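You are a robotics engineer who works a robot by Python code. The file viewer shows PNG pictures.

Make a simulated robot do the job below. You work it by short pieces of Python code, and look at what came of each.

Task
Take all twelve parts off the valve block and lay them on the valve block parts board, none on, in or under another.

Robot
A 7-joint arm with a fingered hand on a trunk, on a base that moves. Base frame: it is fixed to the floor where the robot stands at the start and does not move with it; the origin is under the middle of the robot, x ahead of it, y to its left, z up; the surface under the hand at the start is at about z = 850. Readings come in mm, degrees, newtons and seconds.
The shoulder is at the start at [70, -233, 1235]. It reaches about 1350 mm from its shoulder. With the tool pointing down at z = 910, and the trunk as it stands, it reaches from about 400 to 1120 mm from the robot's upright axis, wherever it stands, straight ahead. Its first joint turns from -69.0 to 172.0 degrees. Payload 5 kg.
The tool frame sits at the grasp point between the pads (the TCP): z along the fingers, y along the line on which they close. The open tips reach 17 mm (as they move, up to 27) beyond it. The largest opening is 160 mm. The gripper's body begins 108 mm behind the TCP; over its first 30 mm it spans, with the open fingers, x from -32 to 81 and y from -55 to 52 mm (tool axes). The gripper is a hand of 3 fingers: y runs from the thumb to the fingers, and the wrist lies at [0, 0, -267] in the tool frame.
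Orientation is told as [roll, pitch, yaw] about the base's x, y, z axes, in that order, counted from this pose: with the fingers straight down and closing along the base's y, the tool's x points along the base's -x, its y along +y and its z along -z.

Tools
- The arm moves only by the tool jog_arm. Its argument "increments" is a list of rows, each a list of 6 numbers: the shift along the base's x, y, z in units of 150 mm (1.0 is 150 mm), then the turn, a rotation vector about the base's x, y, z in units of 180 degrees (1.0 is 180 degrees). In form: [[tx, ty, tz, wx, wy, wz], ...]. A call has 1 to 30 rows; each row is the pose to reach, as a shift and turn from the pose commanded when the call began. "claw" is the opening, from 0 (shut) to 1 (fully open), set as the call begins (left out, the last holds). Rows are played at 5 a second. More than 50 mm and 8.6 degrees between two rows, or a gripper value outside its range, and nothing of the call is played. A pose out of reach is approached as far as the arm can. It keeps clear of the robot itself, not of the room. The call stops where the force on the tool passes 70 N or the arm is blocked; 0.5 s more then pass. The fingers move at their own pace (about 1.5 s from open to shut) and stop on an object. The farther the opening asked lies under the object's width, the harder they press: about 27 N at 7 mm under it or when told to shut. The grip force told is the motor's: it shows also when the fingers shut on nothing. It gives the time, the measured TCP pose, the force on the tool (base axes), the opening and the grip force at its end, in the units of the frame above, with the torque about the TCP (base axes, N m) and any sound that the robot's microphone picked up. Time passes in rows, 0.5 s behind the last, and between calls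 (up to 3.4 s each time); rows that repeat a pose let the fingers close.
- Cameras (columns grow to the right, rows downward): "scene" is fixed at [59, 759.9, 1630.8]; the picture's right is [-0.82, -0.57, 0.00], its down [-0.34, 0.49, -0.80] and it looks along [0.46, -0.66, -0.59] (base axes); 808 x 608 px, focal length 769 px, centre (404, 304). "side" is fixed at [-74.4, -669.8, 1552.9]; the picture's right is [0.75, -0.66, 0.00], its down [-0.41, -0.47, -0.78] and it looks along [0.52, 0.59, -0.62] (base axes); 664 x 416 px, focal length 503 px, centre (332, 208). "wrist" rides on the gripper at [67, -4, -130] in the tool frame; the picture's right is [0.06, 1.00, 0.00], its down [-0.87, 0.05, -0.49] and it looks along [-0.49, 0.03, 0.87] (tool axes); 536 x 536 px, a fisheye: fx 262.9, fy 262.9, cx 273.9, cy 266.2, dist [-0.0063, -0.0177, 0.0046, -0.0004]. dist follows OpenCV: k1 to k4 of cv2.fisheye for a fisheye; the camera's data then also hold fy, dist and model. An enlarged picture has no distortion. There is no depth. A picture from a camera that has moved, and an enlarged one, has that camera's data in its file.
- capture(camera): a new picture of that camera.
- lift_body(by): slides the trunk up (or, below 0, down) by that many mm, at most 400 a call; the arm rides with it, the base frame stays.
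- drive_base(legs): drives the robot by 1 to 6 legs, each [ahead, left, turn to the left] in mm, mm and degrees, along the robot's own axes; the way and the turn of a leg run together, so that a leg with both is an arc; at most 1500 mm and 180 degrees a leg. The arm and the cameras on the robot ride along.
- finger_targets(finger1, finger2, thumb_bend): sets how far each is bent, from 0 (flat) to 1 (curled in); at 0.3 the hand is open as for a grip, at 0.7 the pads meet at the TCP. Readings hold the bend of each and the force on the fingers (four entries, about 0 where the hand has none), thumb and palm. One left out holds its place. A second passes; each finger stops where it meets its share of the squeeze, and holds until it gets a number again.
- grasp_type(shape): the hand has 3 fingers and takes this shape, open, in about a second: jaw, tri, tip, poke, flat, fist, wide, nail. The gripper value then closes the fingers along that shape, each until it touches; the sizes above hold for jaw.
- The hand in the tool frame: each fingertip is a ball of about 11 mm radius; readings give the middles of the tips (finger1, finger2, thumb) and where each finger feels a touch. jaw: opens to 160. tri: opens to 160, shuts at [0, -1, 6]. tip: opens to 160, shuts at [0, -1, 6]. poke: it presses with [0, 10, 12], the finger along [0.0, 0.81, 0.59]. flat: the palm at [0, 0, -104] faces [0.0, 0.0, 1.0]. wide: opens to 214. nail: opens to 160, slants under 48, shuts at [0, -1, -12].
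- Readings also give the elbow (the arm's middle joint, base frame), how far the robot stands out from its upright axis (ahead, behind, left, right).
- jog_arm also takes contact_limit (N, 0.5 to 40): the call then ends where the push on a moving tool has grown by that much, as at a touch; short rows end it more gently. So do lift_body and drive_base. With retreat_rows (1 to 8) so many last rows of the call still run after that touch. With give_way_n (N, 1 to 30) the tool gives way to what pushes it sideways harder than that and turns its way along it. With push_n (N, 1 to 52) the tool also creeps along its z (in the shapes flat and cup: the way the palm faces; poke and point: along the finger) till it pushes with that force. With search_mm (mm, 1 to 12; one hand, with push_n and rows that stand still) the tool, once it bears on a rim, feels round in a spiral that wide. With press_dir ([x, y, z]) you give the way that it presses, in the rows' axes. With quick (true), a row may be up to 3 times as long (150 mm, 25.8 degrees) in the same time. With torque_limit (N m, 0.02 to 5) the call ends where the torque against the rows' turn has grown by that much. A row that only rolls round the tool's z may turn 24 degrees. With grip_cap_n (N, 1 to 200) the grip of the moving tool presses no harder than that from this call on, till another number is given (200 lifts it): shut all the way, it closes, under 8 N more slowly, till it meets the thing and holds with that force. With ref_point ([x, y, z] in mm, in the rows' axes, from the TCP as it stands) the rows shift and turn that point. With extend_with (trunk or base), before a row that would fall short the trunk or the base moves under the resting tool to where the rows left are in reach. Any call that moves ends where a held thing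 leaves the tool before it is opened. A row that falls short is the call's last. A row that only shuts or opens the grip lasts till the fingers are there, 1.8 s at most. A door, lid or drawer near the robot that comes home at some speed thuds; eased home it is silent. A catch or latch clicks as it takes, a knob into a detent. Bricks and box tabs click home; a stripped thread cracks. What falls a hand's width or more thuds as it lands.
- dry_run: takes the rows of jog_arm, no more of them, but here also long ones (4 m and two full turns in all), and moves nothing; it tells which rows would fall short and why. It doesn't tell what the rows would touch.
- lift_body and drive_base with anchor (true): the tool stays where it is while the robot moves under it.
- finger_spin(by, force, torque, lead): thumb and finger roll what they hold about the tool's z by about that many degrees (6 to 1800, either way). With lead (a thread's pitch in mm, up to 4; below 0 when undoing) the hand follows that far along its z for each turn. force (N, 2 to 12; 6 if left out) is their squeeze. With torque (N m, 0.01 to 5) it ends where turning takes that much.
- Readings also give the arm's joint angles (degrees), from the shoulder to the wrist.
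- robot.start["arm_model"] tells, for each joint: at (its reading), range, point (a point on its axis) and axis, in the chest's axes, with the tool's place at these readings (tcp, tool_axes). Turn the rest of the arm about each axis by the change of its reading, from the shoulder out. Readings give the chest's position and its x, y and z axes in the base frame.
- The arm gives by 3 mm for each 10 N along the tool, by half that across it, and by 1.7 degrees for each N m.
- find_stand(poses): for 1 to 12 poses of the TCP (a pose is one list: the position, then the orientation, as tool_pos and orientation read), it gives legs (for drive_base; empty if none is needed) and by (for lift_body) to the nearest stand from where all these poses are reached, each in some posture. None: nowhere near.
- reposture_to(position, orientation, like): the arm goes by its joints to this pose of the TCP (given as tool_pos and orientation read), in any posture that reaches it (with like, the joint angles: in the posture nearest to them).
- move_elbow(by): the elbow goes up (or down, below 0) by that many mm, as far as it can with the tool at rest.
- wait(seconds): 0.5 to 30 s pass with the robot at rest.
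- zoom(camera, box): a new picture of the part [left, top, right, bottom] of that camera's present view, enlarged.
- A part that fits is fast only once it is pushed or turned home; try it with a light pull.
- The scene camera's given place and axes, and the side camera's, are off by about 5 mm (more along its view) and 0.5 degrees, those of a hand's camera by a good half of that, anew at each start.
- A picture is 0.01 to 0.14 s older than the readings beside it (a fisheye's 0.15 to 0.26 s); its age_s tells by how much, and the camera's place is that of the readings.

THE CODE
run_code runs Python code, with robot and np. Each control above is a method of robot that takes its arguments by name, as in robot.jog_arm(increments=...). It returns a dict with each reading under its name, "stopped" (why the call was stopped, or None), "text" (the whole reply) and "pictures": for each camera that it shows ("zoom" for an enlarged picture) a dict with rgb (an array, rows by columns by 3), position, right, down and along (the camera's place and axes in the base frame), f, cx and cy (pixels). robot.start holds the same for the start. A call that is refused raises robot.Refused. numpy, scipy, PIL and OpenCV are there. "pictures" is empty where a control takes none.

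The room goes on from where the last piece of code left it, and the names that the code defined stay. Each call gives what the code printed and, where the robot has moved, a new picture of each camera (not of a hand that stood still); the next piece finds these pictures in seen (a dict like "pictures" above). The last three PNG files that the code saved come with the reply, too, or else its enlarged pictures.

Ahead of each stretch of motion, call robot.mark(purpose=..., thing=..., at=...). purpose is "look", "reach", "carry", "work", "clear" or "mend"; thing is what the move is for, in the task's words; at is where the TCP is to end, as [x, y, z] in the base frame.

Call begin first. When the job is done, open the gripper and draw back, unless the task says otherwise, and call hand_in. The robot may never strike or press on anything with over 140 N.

Request:
begin()

```text
The code runs in /workdir/runs/start0.
time_s: 0.0
tool_pos: [570.2, 346.8, 1136.2]
orientation: [0.0, 0.2, 0.0]
wrist_force: [0.1, -0.6, -0.3]
wrist_torque: [0.0, 0.01, 0.01]
opening: 159.9
grip_force: 0.0
shape: jaw
bend: [0.3, 0.3, 0.3]
finger forces: [0.1, 0.0, 0.0, 0.0, 0.1, 0.0]
fingertips: [[15.1, 90.6, 7.0], [-15.1, 90.2, 7.0], [-0.1, -92.0, 5.1]]
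joint angles: [120.5, -11.3, -91.1, 87.6, -83.7, 29.9, 100.3]
elbow: [538.3, -87.5, 1509.9]
trunk travel left (down, up): [-625.0, 315.0]
robot x, y, heading: [0.5, 0.1, -0.0]
stands out: [634.0, 280.0, 449.0, 315.0]
chest position: [5.2, 0.0, 1235.4]
chest axes: [[1.0, 0.0, -0.0042], [0.0, 1.0, 0.0001], [0.0042, -0.0001, 1.0]]
at 0 s; pictures: scene, wrist, side
```

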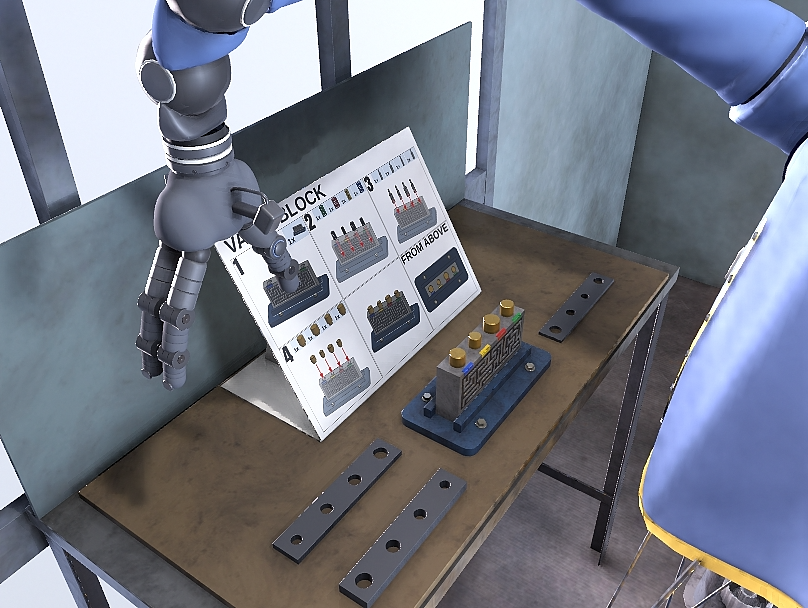

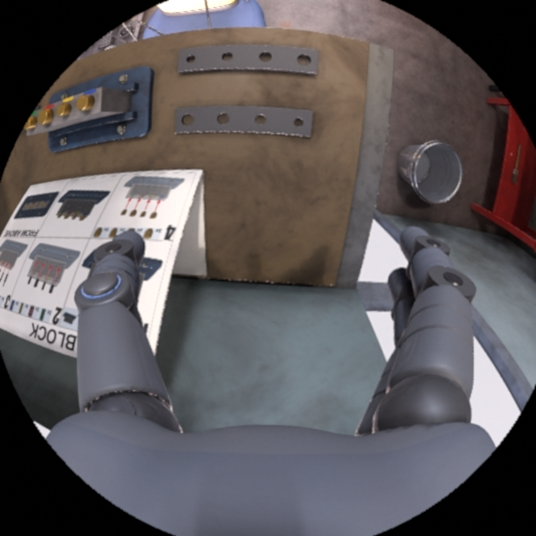

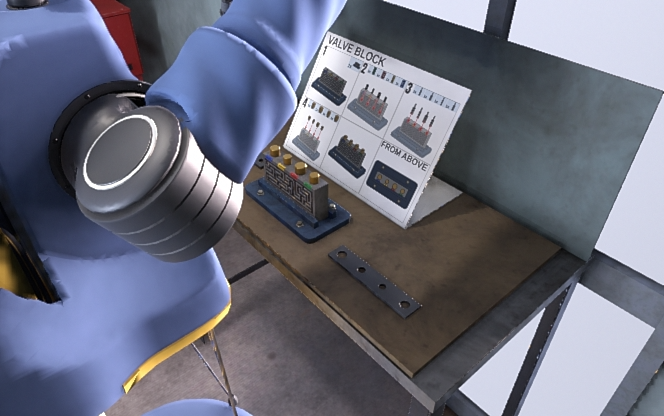

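```python
from PIL import Image
import cv2
print(robot.start.keys())
for k,v in robot.start.items():
    if k not in('pictures','text'): print(k,v)
def sv(name,pic): Image.fromarray(pic['rgb']).save(name)
z=robot.zoom(camera='scene',box=[210,120,490,440]); print({k:v for k,v in z['pictures']['zoom'].items() if k!='rgb'}, z['pictures']['zoom']['rgb'].shape); sv('a.png',z['pictures']['zoom'])
z=robot.zoom(camera='scene',box=[390,280,570,460]); sv('b.png',z['pictures']['zoom'])
z=robot.zoom(camera='side',box=[280,20,480,230]); sv('c.png',z['pictures']['zoom'])
```

```text
dict_keys(['stopped', 'text', 'time_s', 'tool_pos', 'orientation', 'wrist_force', 'wrist_torque', 'opening', 'grip_force', 'shape', 'bend', 'finger forces', 'fingertips', 'joint angles', 'elbow', 'trunk travel left (down, up)', 'robot x, y, heading', 'stands out', 'chest position', 'chest axes', 'pictures', 'arm_model'])
stopped None
time_s 0.0
tool_pos [570.2, 346.8, 1136.2]
orientation [0.0, 0.2, 0.0]
wrist_force [0.1, -0.6, -0.3]
wrist_torque [0.0, 0.01, 0.01]
opening 159.9
grip_force 0.0
shape jaw
bend [0.3, 0.3, 0.3]
finger forces [0.1, 0.0, 0.0, 0.0, 0.1, 0.0]
fingertips [[15.1, 90.6, 7.0], [-15.1, 90.2, 7.0], [-0.1, -92.0, 5.1]]
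joint angles [120.5, -11.3, -91.1, 87.6, -83.7, 29.9, 100.3]
elbow [538.3, -87.5, 1509.9]
trunk travel left (down, up) [-625.0, 315.0]
robot x, y, heading [0.5, 0.1, -0.0]
stands out [634.0, 280.0, 449.0, 315.0]
chest position [5.2, 0.0, 1235.4]
chest axes [[1.0, 0.0, -0.0042], [0.0, 1.0, 0.0001], [0.0042, -0.0001, 1.0]]
arm_model {'at': [120.48, -11.32, -91.13, 87.6, -83.7, 29.94, 100.29], 'range': [[-66.0, 170.0], [-23.0, 147.0], [-147.0, 147.0], [2.0, 144.0], [-84.0, 84.0], [-115.0, 115.0], [-172.0, 172.0]], 'point': [[64.8, -145.2, 0.8], [64.8, -233.1, 0.8], [206.8, -200.1, 85.2], [532.2, -85.9, 277.7], [511.9, 338.9, 256.0], [558.8, 347.3, 174.7], [559.2, 347.3, 119.7]], 'axis': [[0.0, -1.0, 0.0001], [0.5109, -0.0001, -0.8596], [0.8429, 0.1963, 0.5009], [-0.5141, 0.0193, 0.8575], [0.8488, 0.1551, 0.5054], [-0.1789, 0.9839, -0.0015], [0.0075, -0.0001, -1.0]], 'slides': [False, False, False, False, False, False, False], 'tcp': [560.8, 347.2, -92.0], 'tool_axes': [[-1.0, -0.0002, -0.0075], [-0.0002, 1.0, -0.0001], [0.0075, -0.0001, -1.0]]}
{'position': array([  59. ,  759.9, 1630.8]), 'right': array([-0.8192, -0.5735,  0.    ]), 'down': array([-0.3409,  0.4869, -0.8042]), 'along': array([ 0.4612, -0.6588, -0.5944]), 'f': 1460.8, 'cx': 506.6, 'cy': 349.6, 'age_s': 0.06} (608, 808, 3)
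at 0 s; pictures: a.png, b.png, c.png
```

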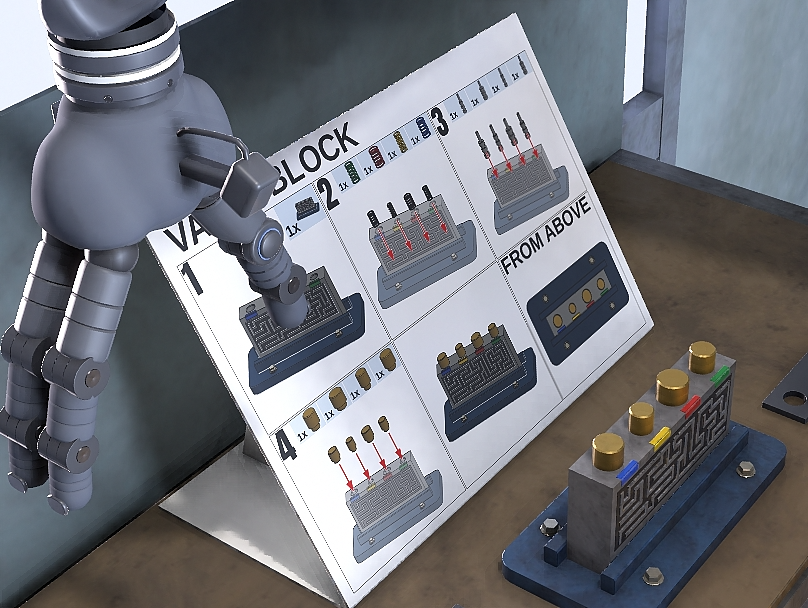

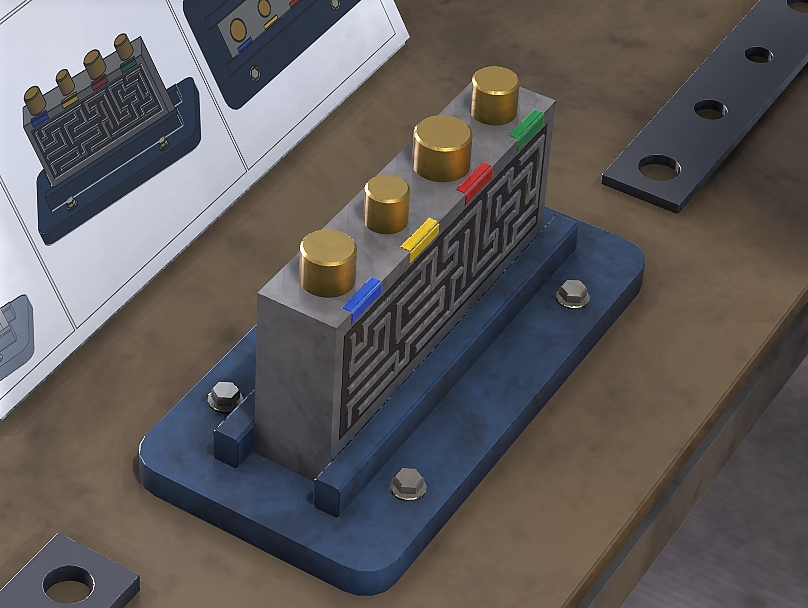

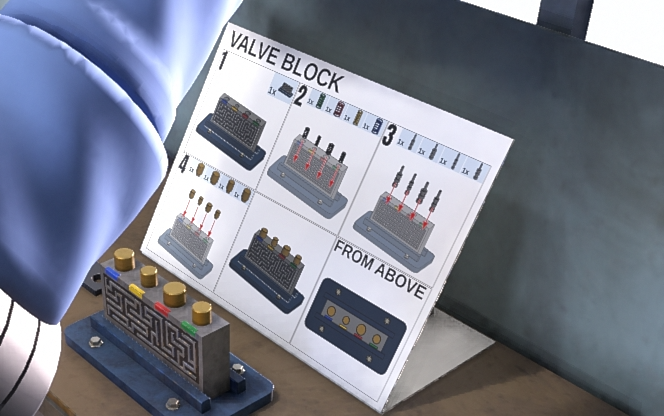

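```python
z=robot.zoom(camera='scene',box=[300,135,440,290]); sv('a.png',z['pictures']['zoom'])
z=robot.zoom(camera='scene',box=[260,420,490,608]); sv('b.png',z['pictures']['zoom'])
z=robot.zoom(camera='scene',box=[500,240,660,360]); sv('c.png',z['pictures']['zoom'])
```

```text
at 0 s; pictures: a.png, b.png, c.png
```

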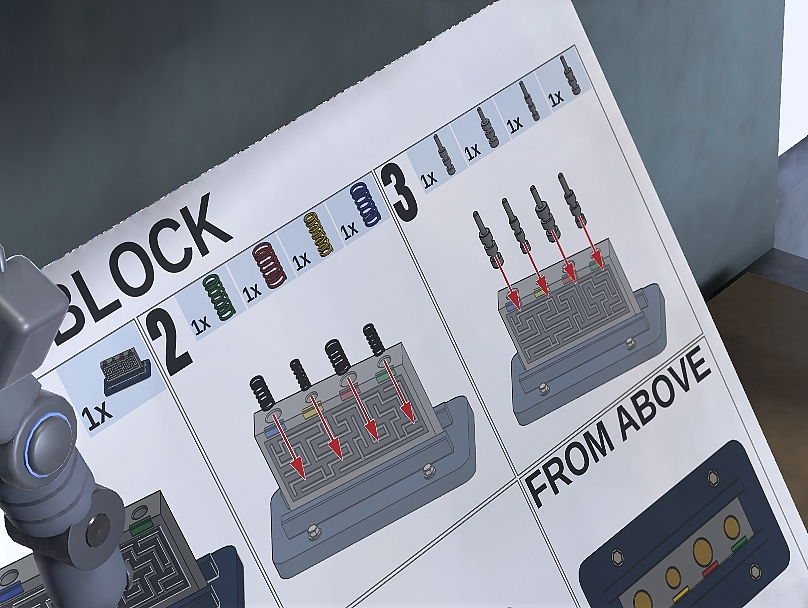

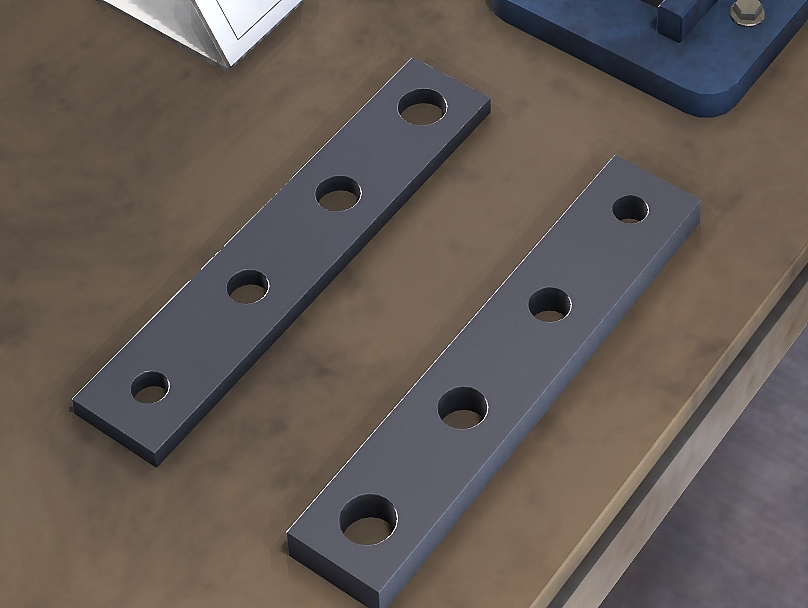

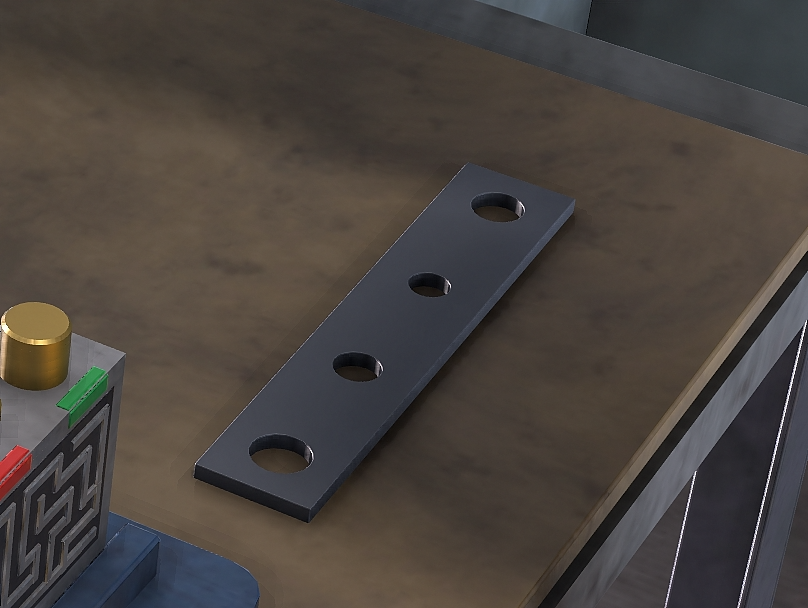

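```python
z=robot.zoom(camera='side',box=[350,55,465,165]); sv('a.png',z['pictures']['zoom'])
z=robot.zoom(camera='side',box=[235,130,435,330]); sv('b.png',z['pictures']['zoom'])
z=robot.zoom(camera='wrist',box=[20,20,340,200]); sv('c.png',z['pictures']['zoom']); print({k:v for k,v in z['pictures']['zoom'].items() if k!='rgb'})
for c,p in robot.start['pictures'].items(): print(c,{k:v for k,v in p.items() if k!='rgb'})
```

```text
{'position': array([ 505.1,  343.1, 1267.1]), 'right': array([-0.0622,  0.998 , -0.0016]), 'down': array([0.8696, 0.055 , 0.4908]), 'along': array([ 0.4899,  0.0291, -0.8713]), 'f': 211.2, 'cx': 452.6, 'cy': 452.6, 'age_s': 0.253}
scene {'position': array([  59. ,  759.9, 1630.8]), 'right': array([-0.8192, -0.5735,  0.    ]), 'down': array([-0.3409,  0.4869, -0.8042]), 'along': array([ 0.4612, -0.6588, -0.5944]), 'f': 768.8, 'cx': 404.0, 'cy': 304.0, 'age_s': 0.06}
wrist {'position': array([ 505.1,  343.1, 1267.1]), 'right': array([-0.0622,  0.998 , -0.0016]), 'down': array([0.8696, 0.055 , 0.4908]), 'along': array([ 0.4899,  0.0291, -0.8713]), 'f': 262.9, 'cx': 273.9, 'cy': 266.2, 'fy': 262.9, 'dist': array([-0.0063, -0.0177,  0.0046, -0.0004]), 'model': 'fisheye', 'age_s': 0.253}
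side {'position': array([ -74.4, -669.8, 1552.9]), 'right': array([ 0.7494, -0.6621,  0.    ]), 'down': array([-0.4116, -0.4659, -0.7832]), 'along': array([ 0.5186,  0.587 , -0.6217]), 'f': 503.3, 'cx': 332.0, 'cy': 208.0, 'age_s': 0.108}
at 0 s; pictures: a.png, b.png, c.png
```

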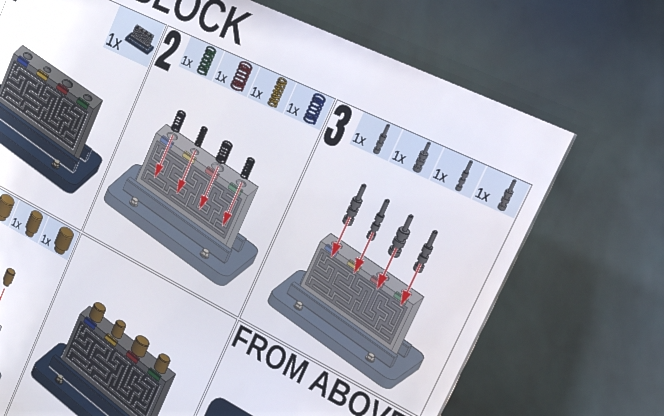

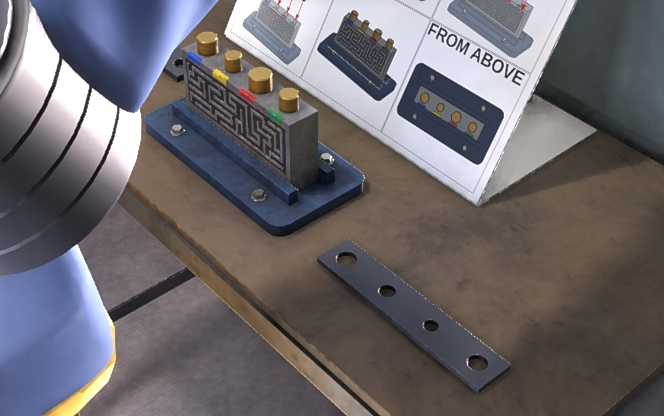

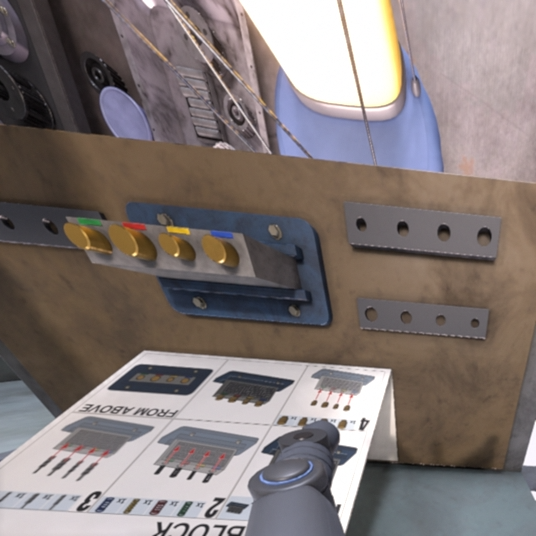

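```python
def ray(p,u,v):
    if p.get('model')=='fisheye':
        K=np.array([[p['f'],0,p['cx']],[0,p['fy'],p['cy']],[0,0,1]])
        xy=cv2.fisheye.undistortPoints(np.array([[[u,v]]],float),K,np.array(p['dist']))[0,0]
        x,y=xy
    else:
        x=(u-p['cx'])/p['f']; y=(v-p['cy'])/p['f']
    d=np.array(p['along'])+x*np.array(p['right'])+y*np.array(p['down'])
    return np.array(p['position'],float),d/np.linalg.norm(d)
def onz(p,u,v,z):
    o,d=ray(p,u,v); return o+d*(z-o[2])/d[2]
def tri(rs):
    A=np.zeros((3,3));b=np.zeros(3)
    for o,d in rs:
        M=np.eye(3)-np.outer(d,d);A+=M;b+=M@o
    x=np.linalg.solve(A,b)
    return x,[float(np.linalg.norm(np.cross(x-o,d))) for o,d in rs]
def proj(p,X):
    X=np.atleast_2d(np.array(X,float))-np.array(p['position'])
    c=np.stack([X@p['right'],X@p['down'],X@p['along']],1)
    if p.get('model')=='fisheye':
        r=np.hypot(c[:,0],c[:,1]); th=np.arctan2(r,c[:,2]); k=p['dist']
        td=th*(1+k[0]*th**2+k[1]*th**4+k[2]*th**6+k[3]*th**8)
        return np.stack([p['cx']+p['f']*td*c[:,0]/r,p['cy']+p['fy']*td*c[:,1]/r],1)
    return np.stack([p['cx']+p['f']*c[:,0]/c[:,2],p['cy']+p['f']*c[:,1]/c[:,2]],1)
def Z(cam,box,name=None):
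    p=robot.zoom(camera=cam,box=box)['pictures']['zoom']
    if name: sv(name,p)
    return p
np.set_printoptions(precision=1,suppress=True,linewidth=160)
zs1=Z('scene',[410,285,550,390],'a.png')
zd1=Z('side',[245,135,355,204],'b.png')
zw1=Z('wrist',[20,65,160,155],'c.png')
for p in (zs1,zd1,zw1): print(p['f'],p['cx'],p['cy'],p['rgb'].shape)
```

```text
4437.3 -34.6 110.7 (608, 808, 3)
3034.3 524.9 440.1 (416, 664, 3)
323.3 693.1 693.1 (536, 536, 3)
at 0 s; pictures: a.png, b.png, c.png
```

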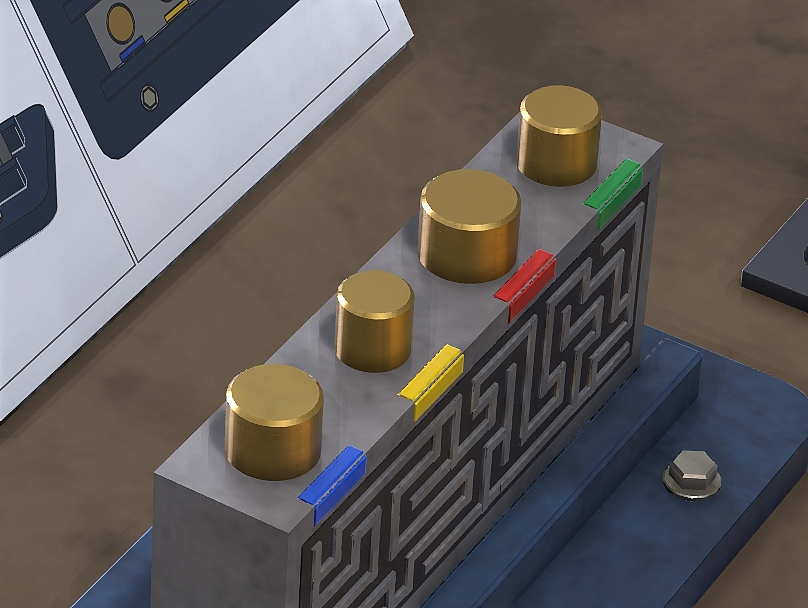

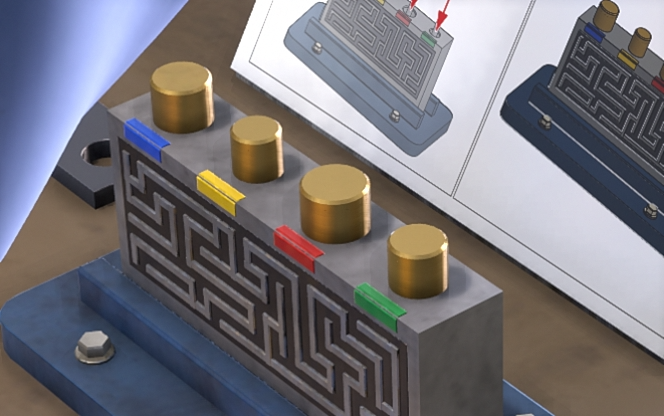

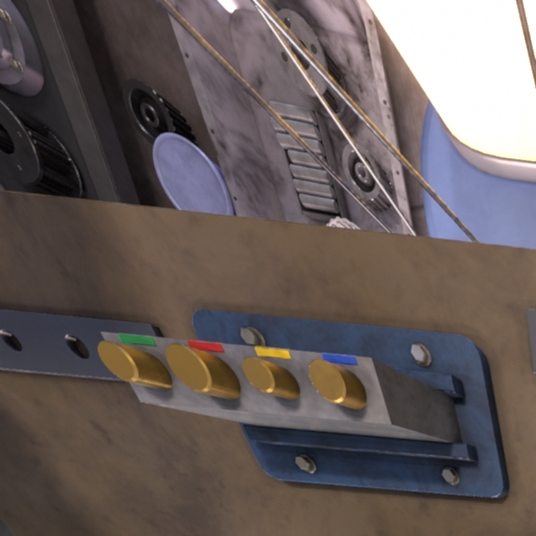

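```python
S={'blue':((274.5,391),(181.5,76.5),(323,373)),'yellow':((375.5,292),(256,129),(258,369)),'red':((470,197),(335,181),(186,361)),'green':((560,107),(418,239),(116,360))}
for k,(a,b,c) in S.items():
    x,e=tri([ray(zs1,*a),ray(zd1,*b)]); x3,e3=tri([ray(zs1,*a),ray(zd1,*b),ray(zw1,*c)])
    print(k,x,np.array(e),x3,np.array(e3))
for k,(a,b) in {'front-left':((288,532),(108,107)),'front-right':((663,144),(417,334))}.items():
    x,e=tri([ray(zs1,*a),ray(zd1,*b)]);print(k,x,e)
x,e=tri([ray(zs1,694,465),ray(seen['side'] if False else robot.start['pictures']['side'],299.5,224)]);print('bolt',x,e)
sc=robot.start['pictures']['scene'];sd=robot.start['pictures']['side'];wr=robot.start['pictures']['wrist']
for nm,uv in {'bl':(79,491),'br':(462,203),'fr':(672,273),'fl':(420,608)}.items(): print(nm,onz(sc,*uv,850))
for nm,uv in {'br':(562,247),'fr':(413,375)}.items(): print(nm,onz(sd,*uv,850))
print(tri([ray(sc,462,203),ray(sd,562,247)]),tri([ray(sc,672,273),ray(sd,413,375)]))
for uv in [(381,453),(354,480),(327,509),(297,541),(445,484),(420,513),(392,546),(363,581),(555,329),(570,312),(585,296),(598,281)]: print(onz(sc,*uv,860))
for nm,uv in {'sheet bl':(321,440),'sheet br':(482,293),'back':(221,386)}.items(): print(nm,onz(sc,*uv,850))
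print(tri([ray(sc,408,127),ray(sd,471,90)]))
```

```text
blue [440.1  95.6 989.7] [0.8 0.8] [441.6  97.8 987.5] [3.5 1.2 3.5]
yellow [439.6  51.8 989.2] [0.5 0.5] [441.5  54.5 986.2] [4.4 1.2 4.5]
red [439.5   8.4 989.5] [0.5 0.5] [441.1  10.9 986.5] [4.1 1.4 4.4]
green [439.2 -35.6 989.2] [0.2 0.2] [441.8 -33.6 985.9] [4.4 1.2 4.5]
front-left [422.3 117.9 973.5] [1.2836469052850448, 1.2836469052852346]
front-right [420.5 -57.3 972.3] [0.2018794200071849, 0.2018794200070557]
bolt [394.  -40.7 891.8] [0.8911967331657251, 0.8911967331654934]
bl [775.1 465.4 850. ]
br [ 768.6 -463.9  850. ]
fr [ 322.1 -460.5  850. ]
fl [323.7 350.7 850. ]
br [ 779.7 -414.   850. ]
fr [ 326.4 -410.   850. ]
(array([ 746. , -423.8,  876.4]), [1.0342721269294342, 1.0342721269297308]) (array([ 312.6, -419.5,  875.8]), [0.8130918940085227, 0.8130918940086095])
[490.1 197.6 860. ]
[491.1 254.9 860. ]
[490.1 310.5 860. ]
[489.2 367.4 860. ]
[391.6 193.3 860. ]
[392.2 249.5 860. ]
[392.5 308.3 860. ]
[392.1 365.2 860. ]
[ 418.2 -178.7  860. ]
[ 418.  -234.4  860. ]
[ 416.6 -290.9  860. ]
[ 416.7 -345.7  860. ]
sheet bl [577.7 218.5 850. ]
sheet br [ 572.  -209.9  850. ]
back [770.5 220.  850. ]
(array([ 709.6, -180. , 1134.4]), [0.6676586572438765, 0.6676586572440665])
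at 0 s; pictures: none, as the robot has not moved
```

```python
def rect(p,O,ex,ey,rx,ry,s):
    xs=np.arange(rx[0],rx[1],1/s); ys=np.arange(ry[0],ry[1],1/s)
    X,Y=np.meshgrid(xs,ys); P=O+X[...,None]*ex+Y[...,None]*ey
    uv=proj(p,P.reshape(-1,3)).reshape(X.shape+(2,)).astype(np.float32)
    return cv2.remap(p['rgb'],uv[...,0],uv[...,1],cv2.INTER_CUBIC)
BL=onz(sc,321,440,876);BR=onz(sc,482,293,876);TR=np.array([709.6,-180,1134.4])
print(BL,BR)
TR=tri([ray(sc,408,127),ray(sd,471,90)])[0]
ex=(BR-BL)/np.linalg.norm(BR-BL); ey=BR-TR; ey-=ex*(ey@ex); H=np.linalg.norm(ey); ey/=H; W=np.linalg.norm(BR-BL)
O=BL-ey*H
print(W,H)
p=Z('scene',[295,180,405,300]); Image.fromarray(rect(p,O,ex,ey,(130,285),(30,180),6)).save('a.png')
p=Z('scene',[350,140,460,260]); Image.fromarray(rect(p,O,ex,ey,(265,420),(30,180),6)).save('b.png')
p=Z('scene',[275,295,385,425]); Image.fromarray(rect(p,O,ex,ey,(0,155),(160,300),6)).save('c.png')
```

```text
[560.4 236.6 876. ] [ 554.9 -177.6  876. ]
414.16760764579766 301.1348815056471
at 0 s; pictures: a.png, b.png, c.png
```

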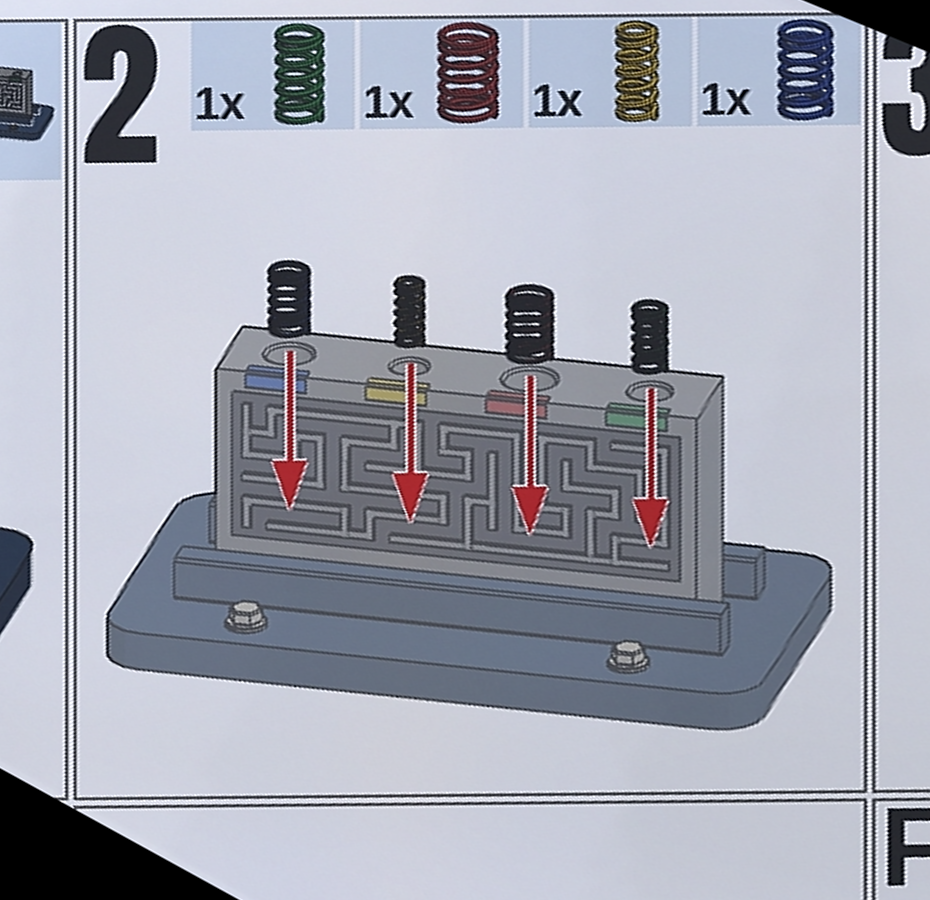

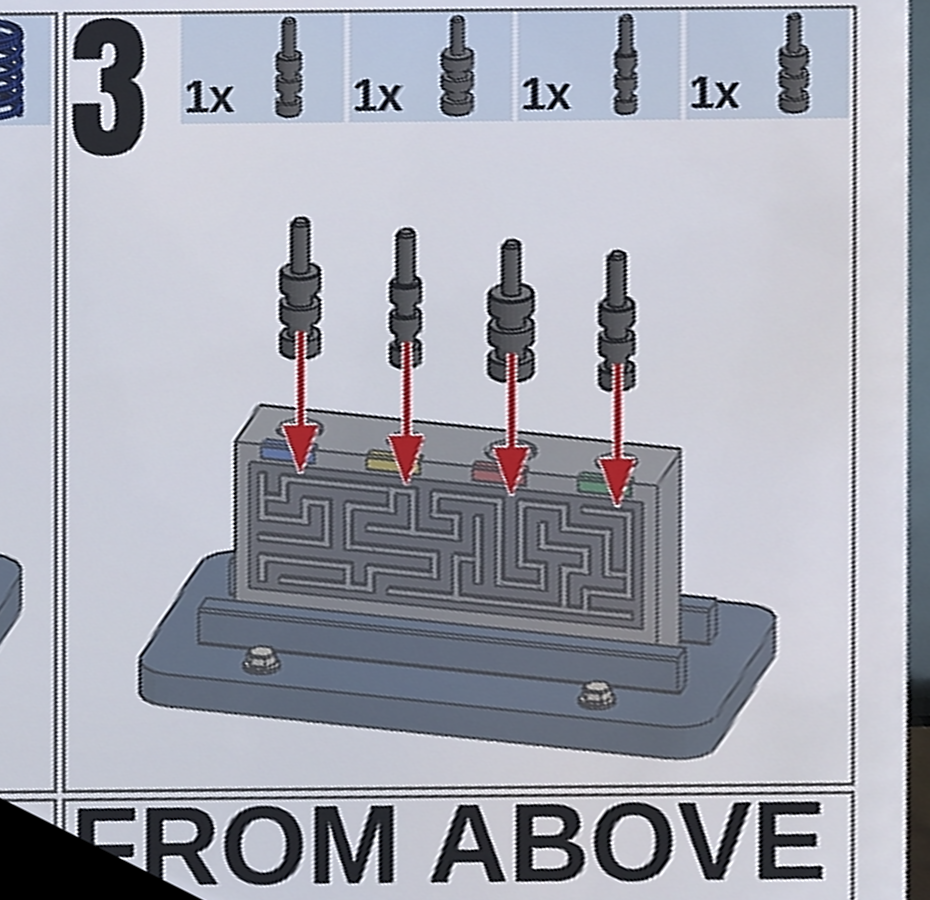

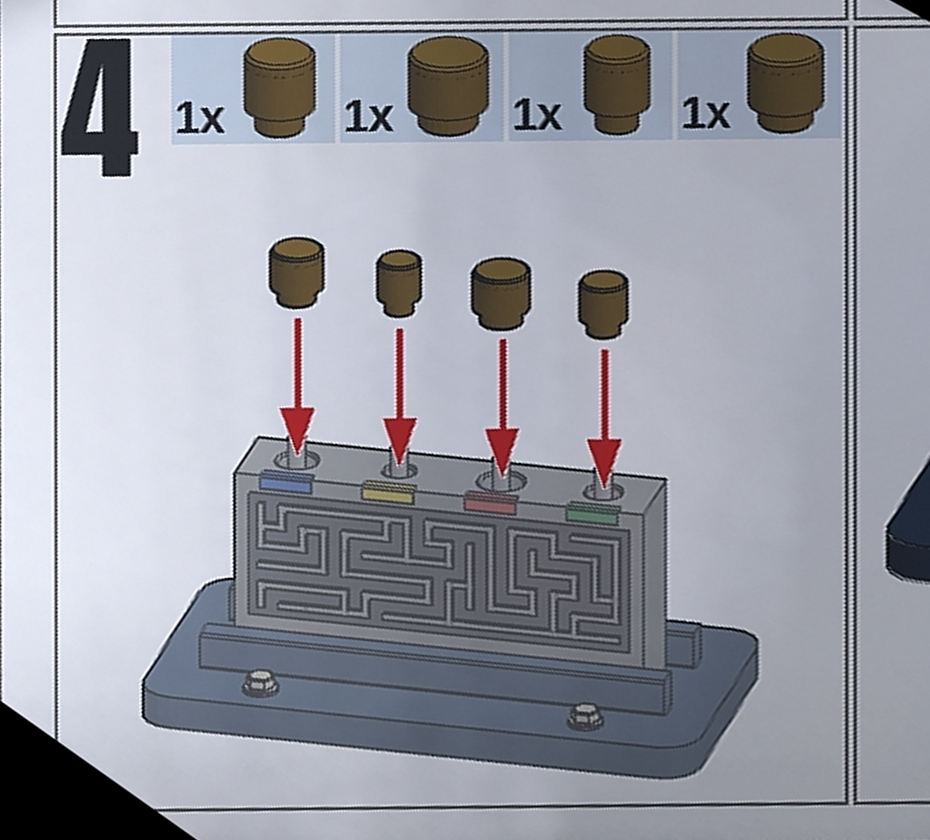

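```python
from scipy.spatial.transform import Rotation as Rot
R0=np.diag([-1.,1,-1])
def Rm(o): return Rot.from_euler('xyz',o,degrees=True).as_matrix()
cur=robot.start
def rows_to(poses,p0=None,o0=None):
    p0=np.array(cur['tool_pos']) if p0 is None else p0; o0=cur['orientation'] if o0 is None else o0
    out=[]
    for p,o in poses:
        rv=Rot.from_matrix(Rm(o)@Rm(o0).T).as_rotvec(degrees=True)
        out.append(list((np.array(p)-p0)/150)+list(rv/180))
    return out
P=[([441,97,1060],[0,0,90]),([441,97,980],[0,0,90]),([441,-35,980],[0,0,90]),([441,-35,1060],[0,0,90]),([405,-160,895],[0,0,90]),([405,-320,895],[0,0,90]),([405,-320,1050],[0,0,90]),([380,210,1050],[0,0,90]),([380,210,930],[0,0,90]),([380,380,930],[0,0,90]),([480,380,890],[0,0,90])]
print(robot.dry_run(increments=rows_to(P))['text'])
print(robot.find_stand(poses=[list(p)+list(o) for p,o in P])['text'])
Z('scene',[110,280,250,400],'a.png'); Z('scene',[230,190,330,300],'b.png'); Z('wrist',[330,190,500,360],'c.png')
```

```text
would fall short: row 5, 6, 7, 8 (row 5: joint 4 at its end (1 is at the shoulder); short by 174.0 mm and 0.0 degrees; another posture of the arm reaches the last pose; with extend_with the robot looks for a place from which the rows are in reach)
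fingertips at the last pose, as now bent (base frame): [[389.0, 365.0, 885.0], [389.0, 395.0, 885.0], [571.0, 380.0, 887.0]]
legs: [[-75.0, 0.0, 0.0]]
by: 0.0
at 0 s; pictures: scene, wrist, side, a.png, b.png, c.png
```

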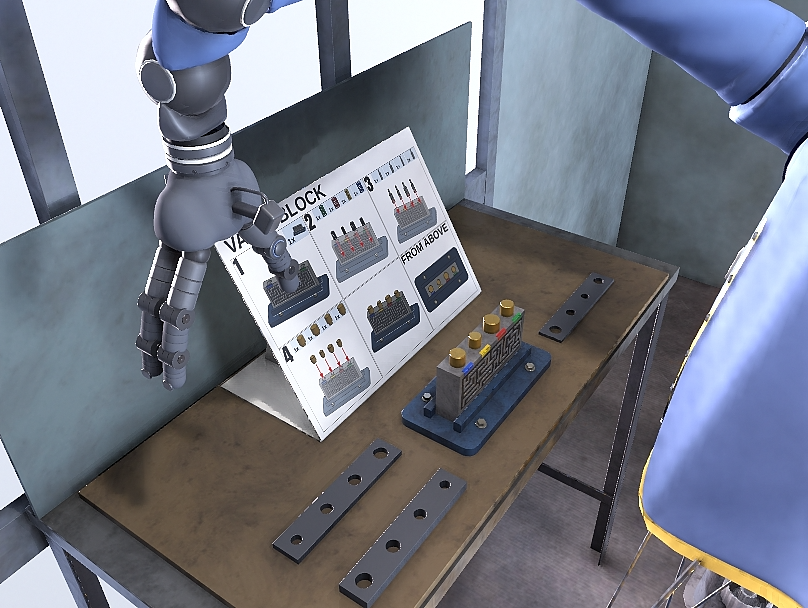

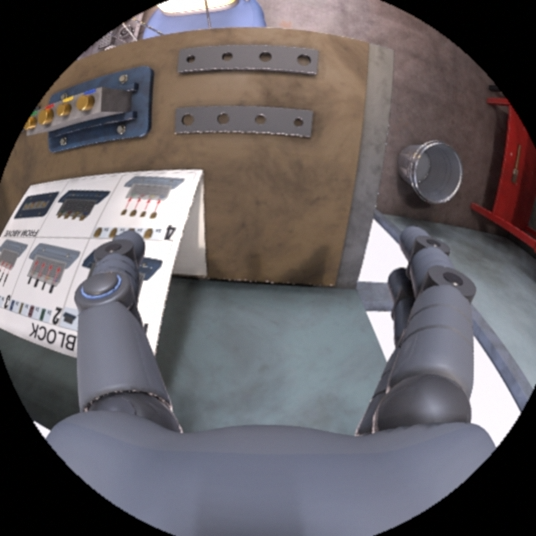

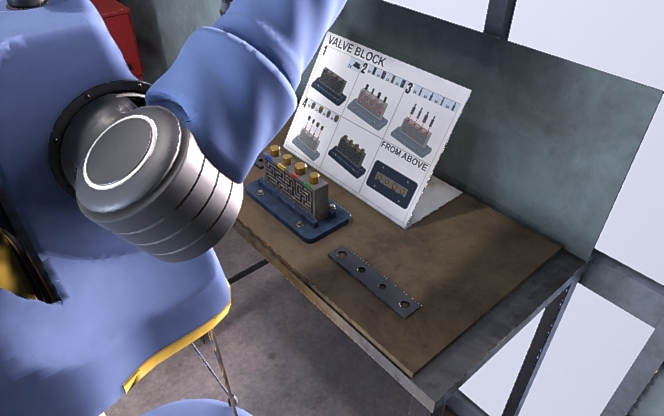

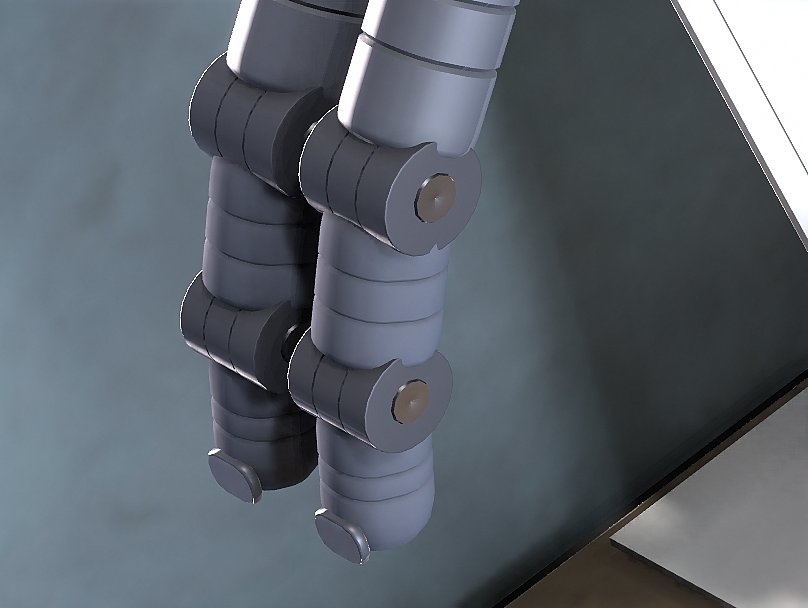

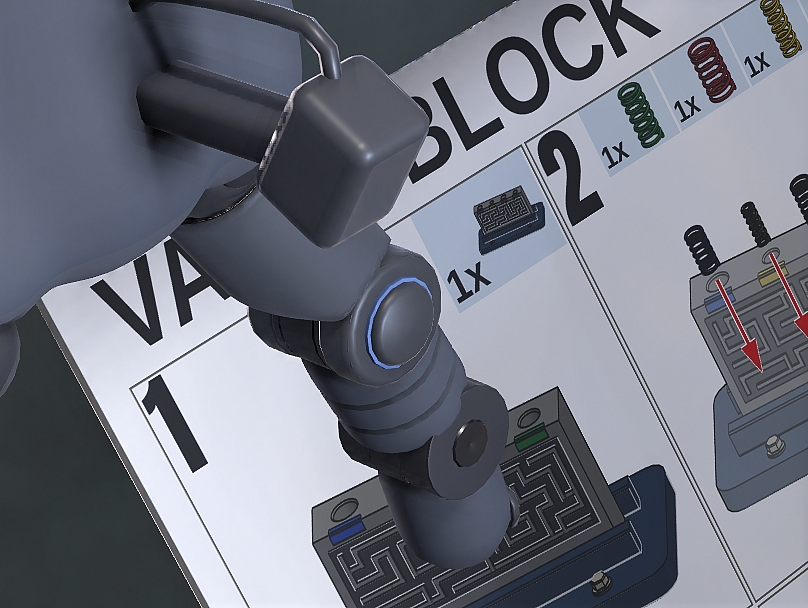

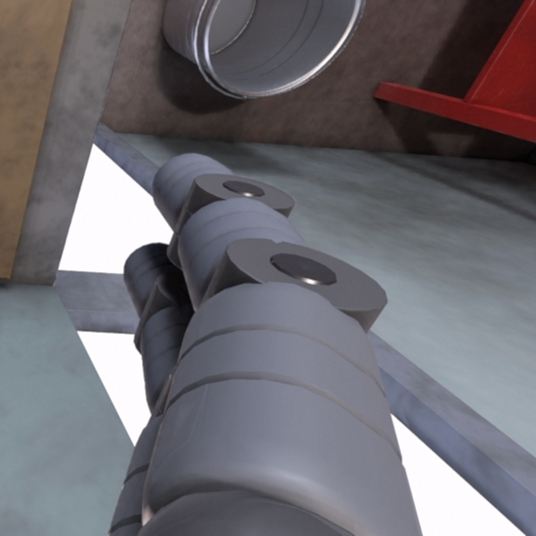

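```python
from scipy.interpolate import splprep, splev
from scipy.spatial.transform import Slerp
LOG=[]
def show(r,keys=('stopped','time_s','tool_pos','orientation','wrist_force','wrist_torque','opening','grip_force','finger forces','fingertips','joint angles')):
    print('; '.join(f"{k}={r.get(k)}" for k in keys))
    for l in r['text'].splitlines():
        if any(w in l.lower() for w in('sound','heard','touch','short','left the','slip')): print('   >',l)
def upd(r):
    global cur
    cur=r; LOG.append(r); return r
def rounded(pts,rad):
    pts=[np.array(p,float) for p in pts]; out=[pts[0]]
    for i in range(1,len(pts)-1):
        a,b,c=pts[i-1],pts[i],pts[i+1]
        la,lc=np.linalg.norm(b-a),np.linalg.norm(c-b)
        r=rad[i-1] if hasattr(rad,'__len__') else rad
        s=b+(a-b)*min(r/la,0.5); e=b+(c-b)*min(r/lc,0.5)
        for t in np.linspace(0,1,15): out.append((1-t)**2*s+2*t*(1-t)*b+t*t*e)
    out.append(pts[-1]); return np.array(out)
def path(wps,o=None,step=35,rad=30,turn=(0,1),nmin=3,hold=0,start=None,o0=None):
    p0=np.array(cur['tool_pos'],float) if start is None else np.array(start,float)
    o0=cur['orientation'] if o0 is None else o0
    C=rounded([p0]+list(wps),rad); s=np.r_[0,np.cumsum(np.linalg.norm(np.diff(C,axis=0),axis=1))]; L=s[-1]
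    rv=np.zeros(3) if o is None else Rot.from_matrix(Rm(o)@Rm(o0).T).as_rotvec(degrees=True)
    for n in range(nmin,31-hold):
        t=np.arange(0,n+1)/n; u=0.25*t+0.75*(3*t**2-2*t**3)
        P=np.stack([np.interp(u*L,s,C[:,k]) for k in range(3)],1)
        w=np.clip((u-turn[0])/(turn[1]-turn[0]),0,1)
        if np.linalg.norm(np.diff(P,axis=0),axis=1).max()<=step and (np.diff(w).max()*np.linalg.norm(rv))<=8.3: break
    rows=[list((P[i]-p0)/150)+list(w[i]*rv/180) for i in range(1,n+1)]
    return rows+[rows[-1]]*hold
def go(wps,o=None,step=35,rad=30,turn=(0,1),nmin=3,hold=0,quiet=False,**kw):
    r=upd(robot.jog_arm(increments=path(wps,o,step,rad,turn,nmin,hold),**kw))
    if not quiet: show(r)
    return r
robot.mark(purpose='reach',thing='plug of the blue bore',at=[441,97,989])
r=go([[470,150,1100],[441,97,1035]],o=[0,0,90],claw=50/160,rad=60)
print(r['text']); print(r['pictures'].keys())
```

```text
stopped=None; time_s=4.0; tool_pos=[439.5, 97.4, 1036.8]; orientation=[0.1, -0.3, 89.8]; wrist_force=[-0.2, 0.0, -0.2]; wrist_torque=[-0.03, -0.01, 0.03]; opening=49.5; grip_force=0.0; finger forces=[0.1, 0.1, 0.1, 0.1, 0.0, 0.1]; fingertips=[[14.6, 34.5, 6.4], [-14.2, 34.4, 5.3], [-0.1, -36.2, 5.7]]; joint angles=[126.5, 10.1, -100.9, 132.5, -61.7, 23.3, 35.0]
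time_s: 4.0
tool_pos: [439.5, 97.4, 1036.8]
orientation: [0.1, -0.3, 89.8]
wrist_force: [-0.2, 0.0, -0.2]
wrist_torque: [-0.03, -0.01, 0.03]
opening: 49.5
grip_force: 0.0
shape: jaw
bend: [0.58, 0.58, 0.58]
finger forces: [0.1, 0.1, 0.1, 0.1, 0.0, 0.1]
fingertips: [[14.6, 34.5, 6.4], [-14.2, 34.4, 5.3], [-0.1, -36.2, 5.7]]
joint angles: [126.5, 10.1, -100.9, 132.5, -61.7, 23.3, 35.0]
elbow: [521.3, -295.6, 1560.8]
joints allow a turn about the tool's z of: [130.0, -210.0]
trunk travel left (down, up): [-625.0, 315.0]
robot x, y, heading: [0.5, 0.1, -0.0]
stands out: [628.0, 280.0, 280.0, 391.0]
chest position: [4.2, -1.9, 1232.9]
chest axes: [[1.0, 0.0, -0.0038], [0.0, 1.0, 0.0019], [0.0038, -0.0019, 1.0]]
dict_keys([])
at 4 s; pictures: scene, wrist, side
```

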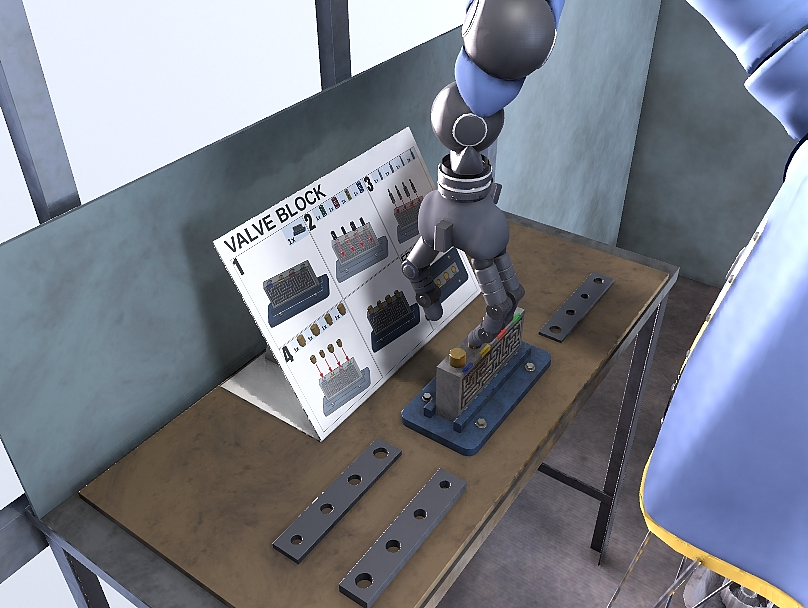

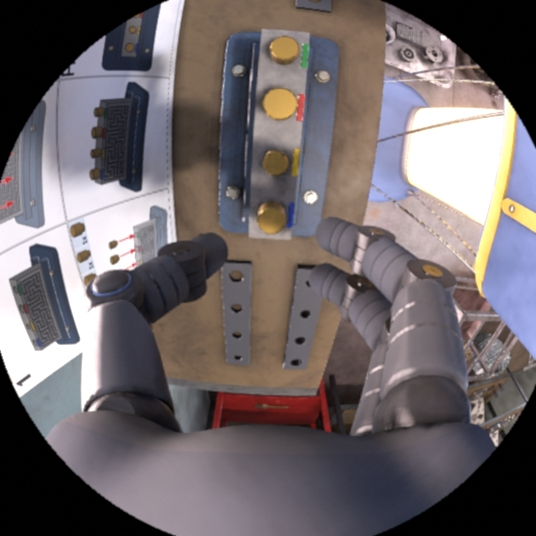

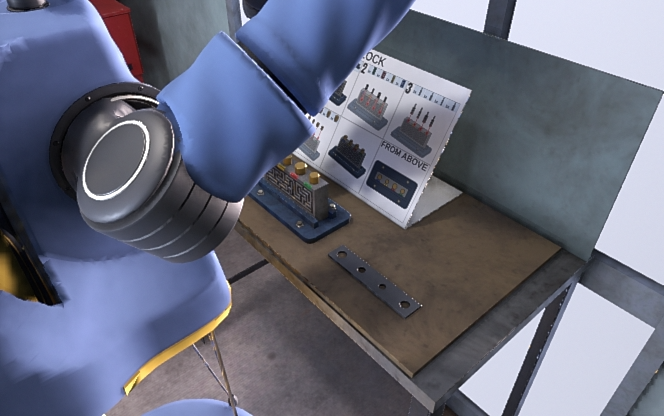

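```python
w1=robot.capture(camera='wrist'); print(w1['tool_pos'],w1['orientation']) if 'tool_pos' in w1 else print(w1.keys())
w1p=w1['pictures']['wrist']; print({k:v for k,v in w1p.items() if k!='rgb'})
zw2=Z('wrist',[200,20,350,170],'a.png')
zw3=Z('wrist',[195,140,355,300],'b.png')
zw4=Z('wrist',[200,245,340,385],'c.png')
for p in (zw2,zw3,zw4): print({k:v for k,v in p.items() if k!='rgb'})
```

```text
dict_keys(['stopped', 'text', 'taken', 'pictures'])
{'position': array([ 443.1,   31.3, 1166.7]), 'right': array([-1. , -0.1,  0. ]), 'down': array([-0.1,  0.9,  0.5]), 'along': array([-0. ,  0.5, -0.9]), 'f': 262.9, 'cx': 273.9, 'cy': 266.2, 'fy': 262.9, 'dist': array([-0., -0.,  0., -0.]), 'model': 'fisheye', 'age_s': 0.243}
{'position': array([ 443.1,   31.3, 1166.7]), 'right': array([-1. , -0.1,  0. ]), 'down': array([-0.1,  0.9,  0.5]), 'along': array([-0. ,  0.5, -0.9]), 'f': 485.4, 'cx': 264.3, 'cy': 722.2, 'age_s': 0.243}
{'position': array([ 443.1,   31.3, 1166.7]), 'right': array([-1. , -0.1,  0. ]), 'down': array([-0.1,  0.9,  0.5]), 'along': array([-0. ,  0.5, -0.9]), 'f': 780.4, 'cx': 263.9, 'cy': 427.5, 'age_s': 0.243}
{'position': array([ 443.1,   31.3, 1166.7]), 'right': array([-1. , -0.1,  0. ]), 'down': array([-0.1,  0.9,  0.5]), 'along': array([-0. ,  0.5, -0.9]), 'f': 908.9, 'cx': 283.4, 'cy': 77.5, 'age_s': 0.243}
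at 4 s; pictures: a.png, b.png, c.png
```

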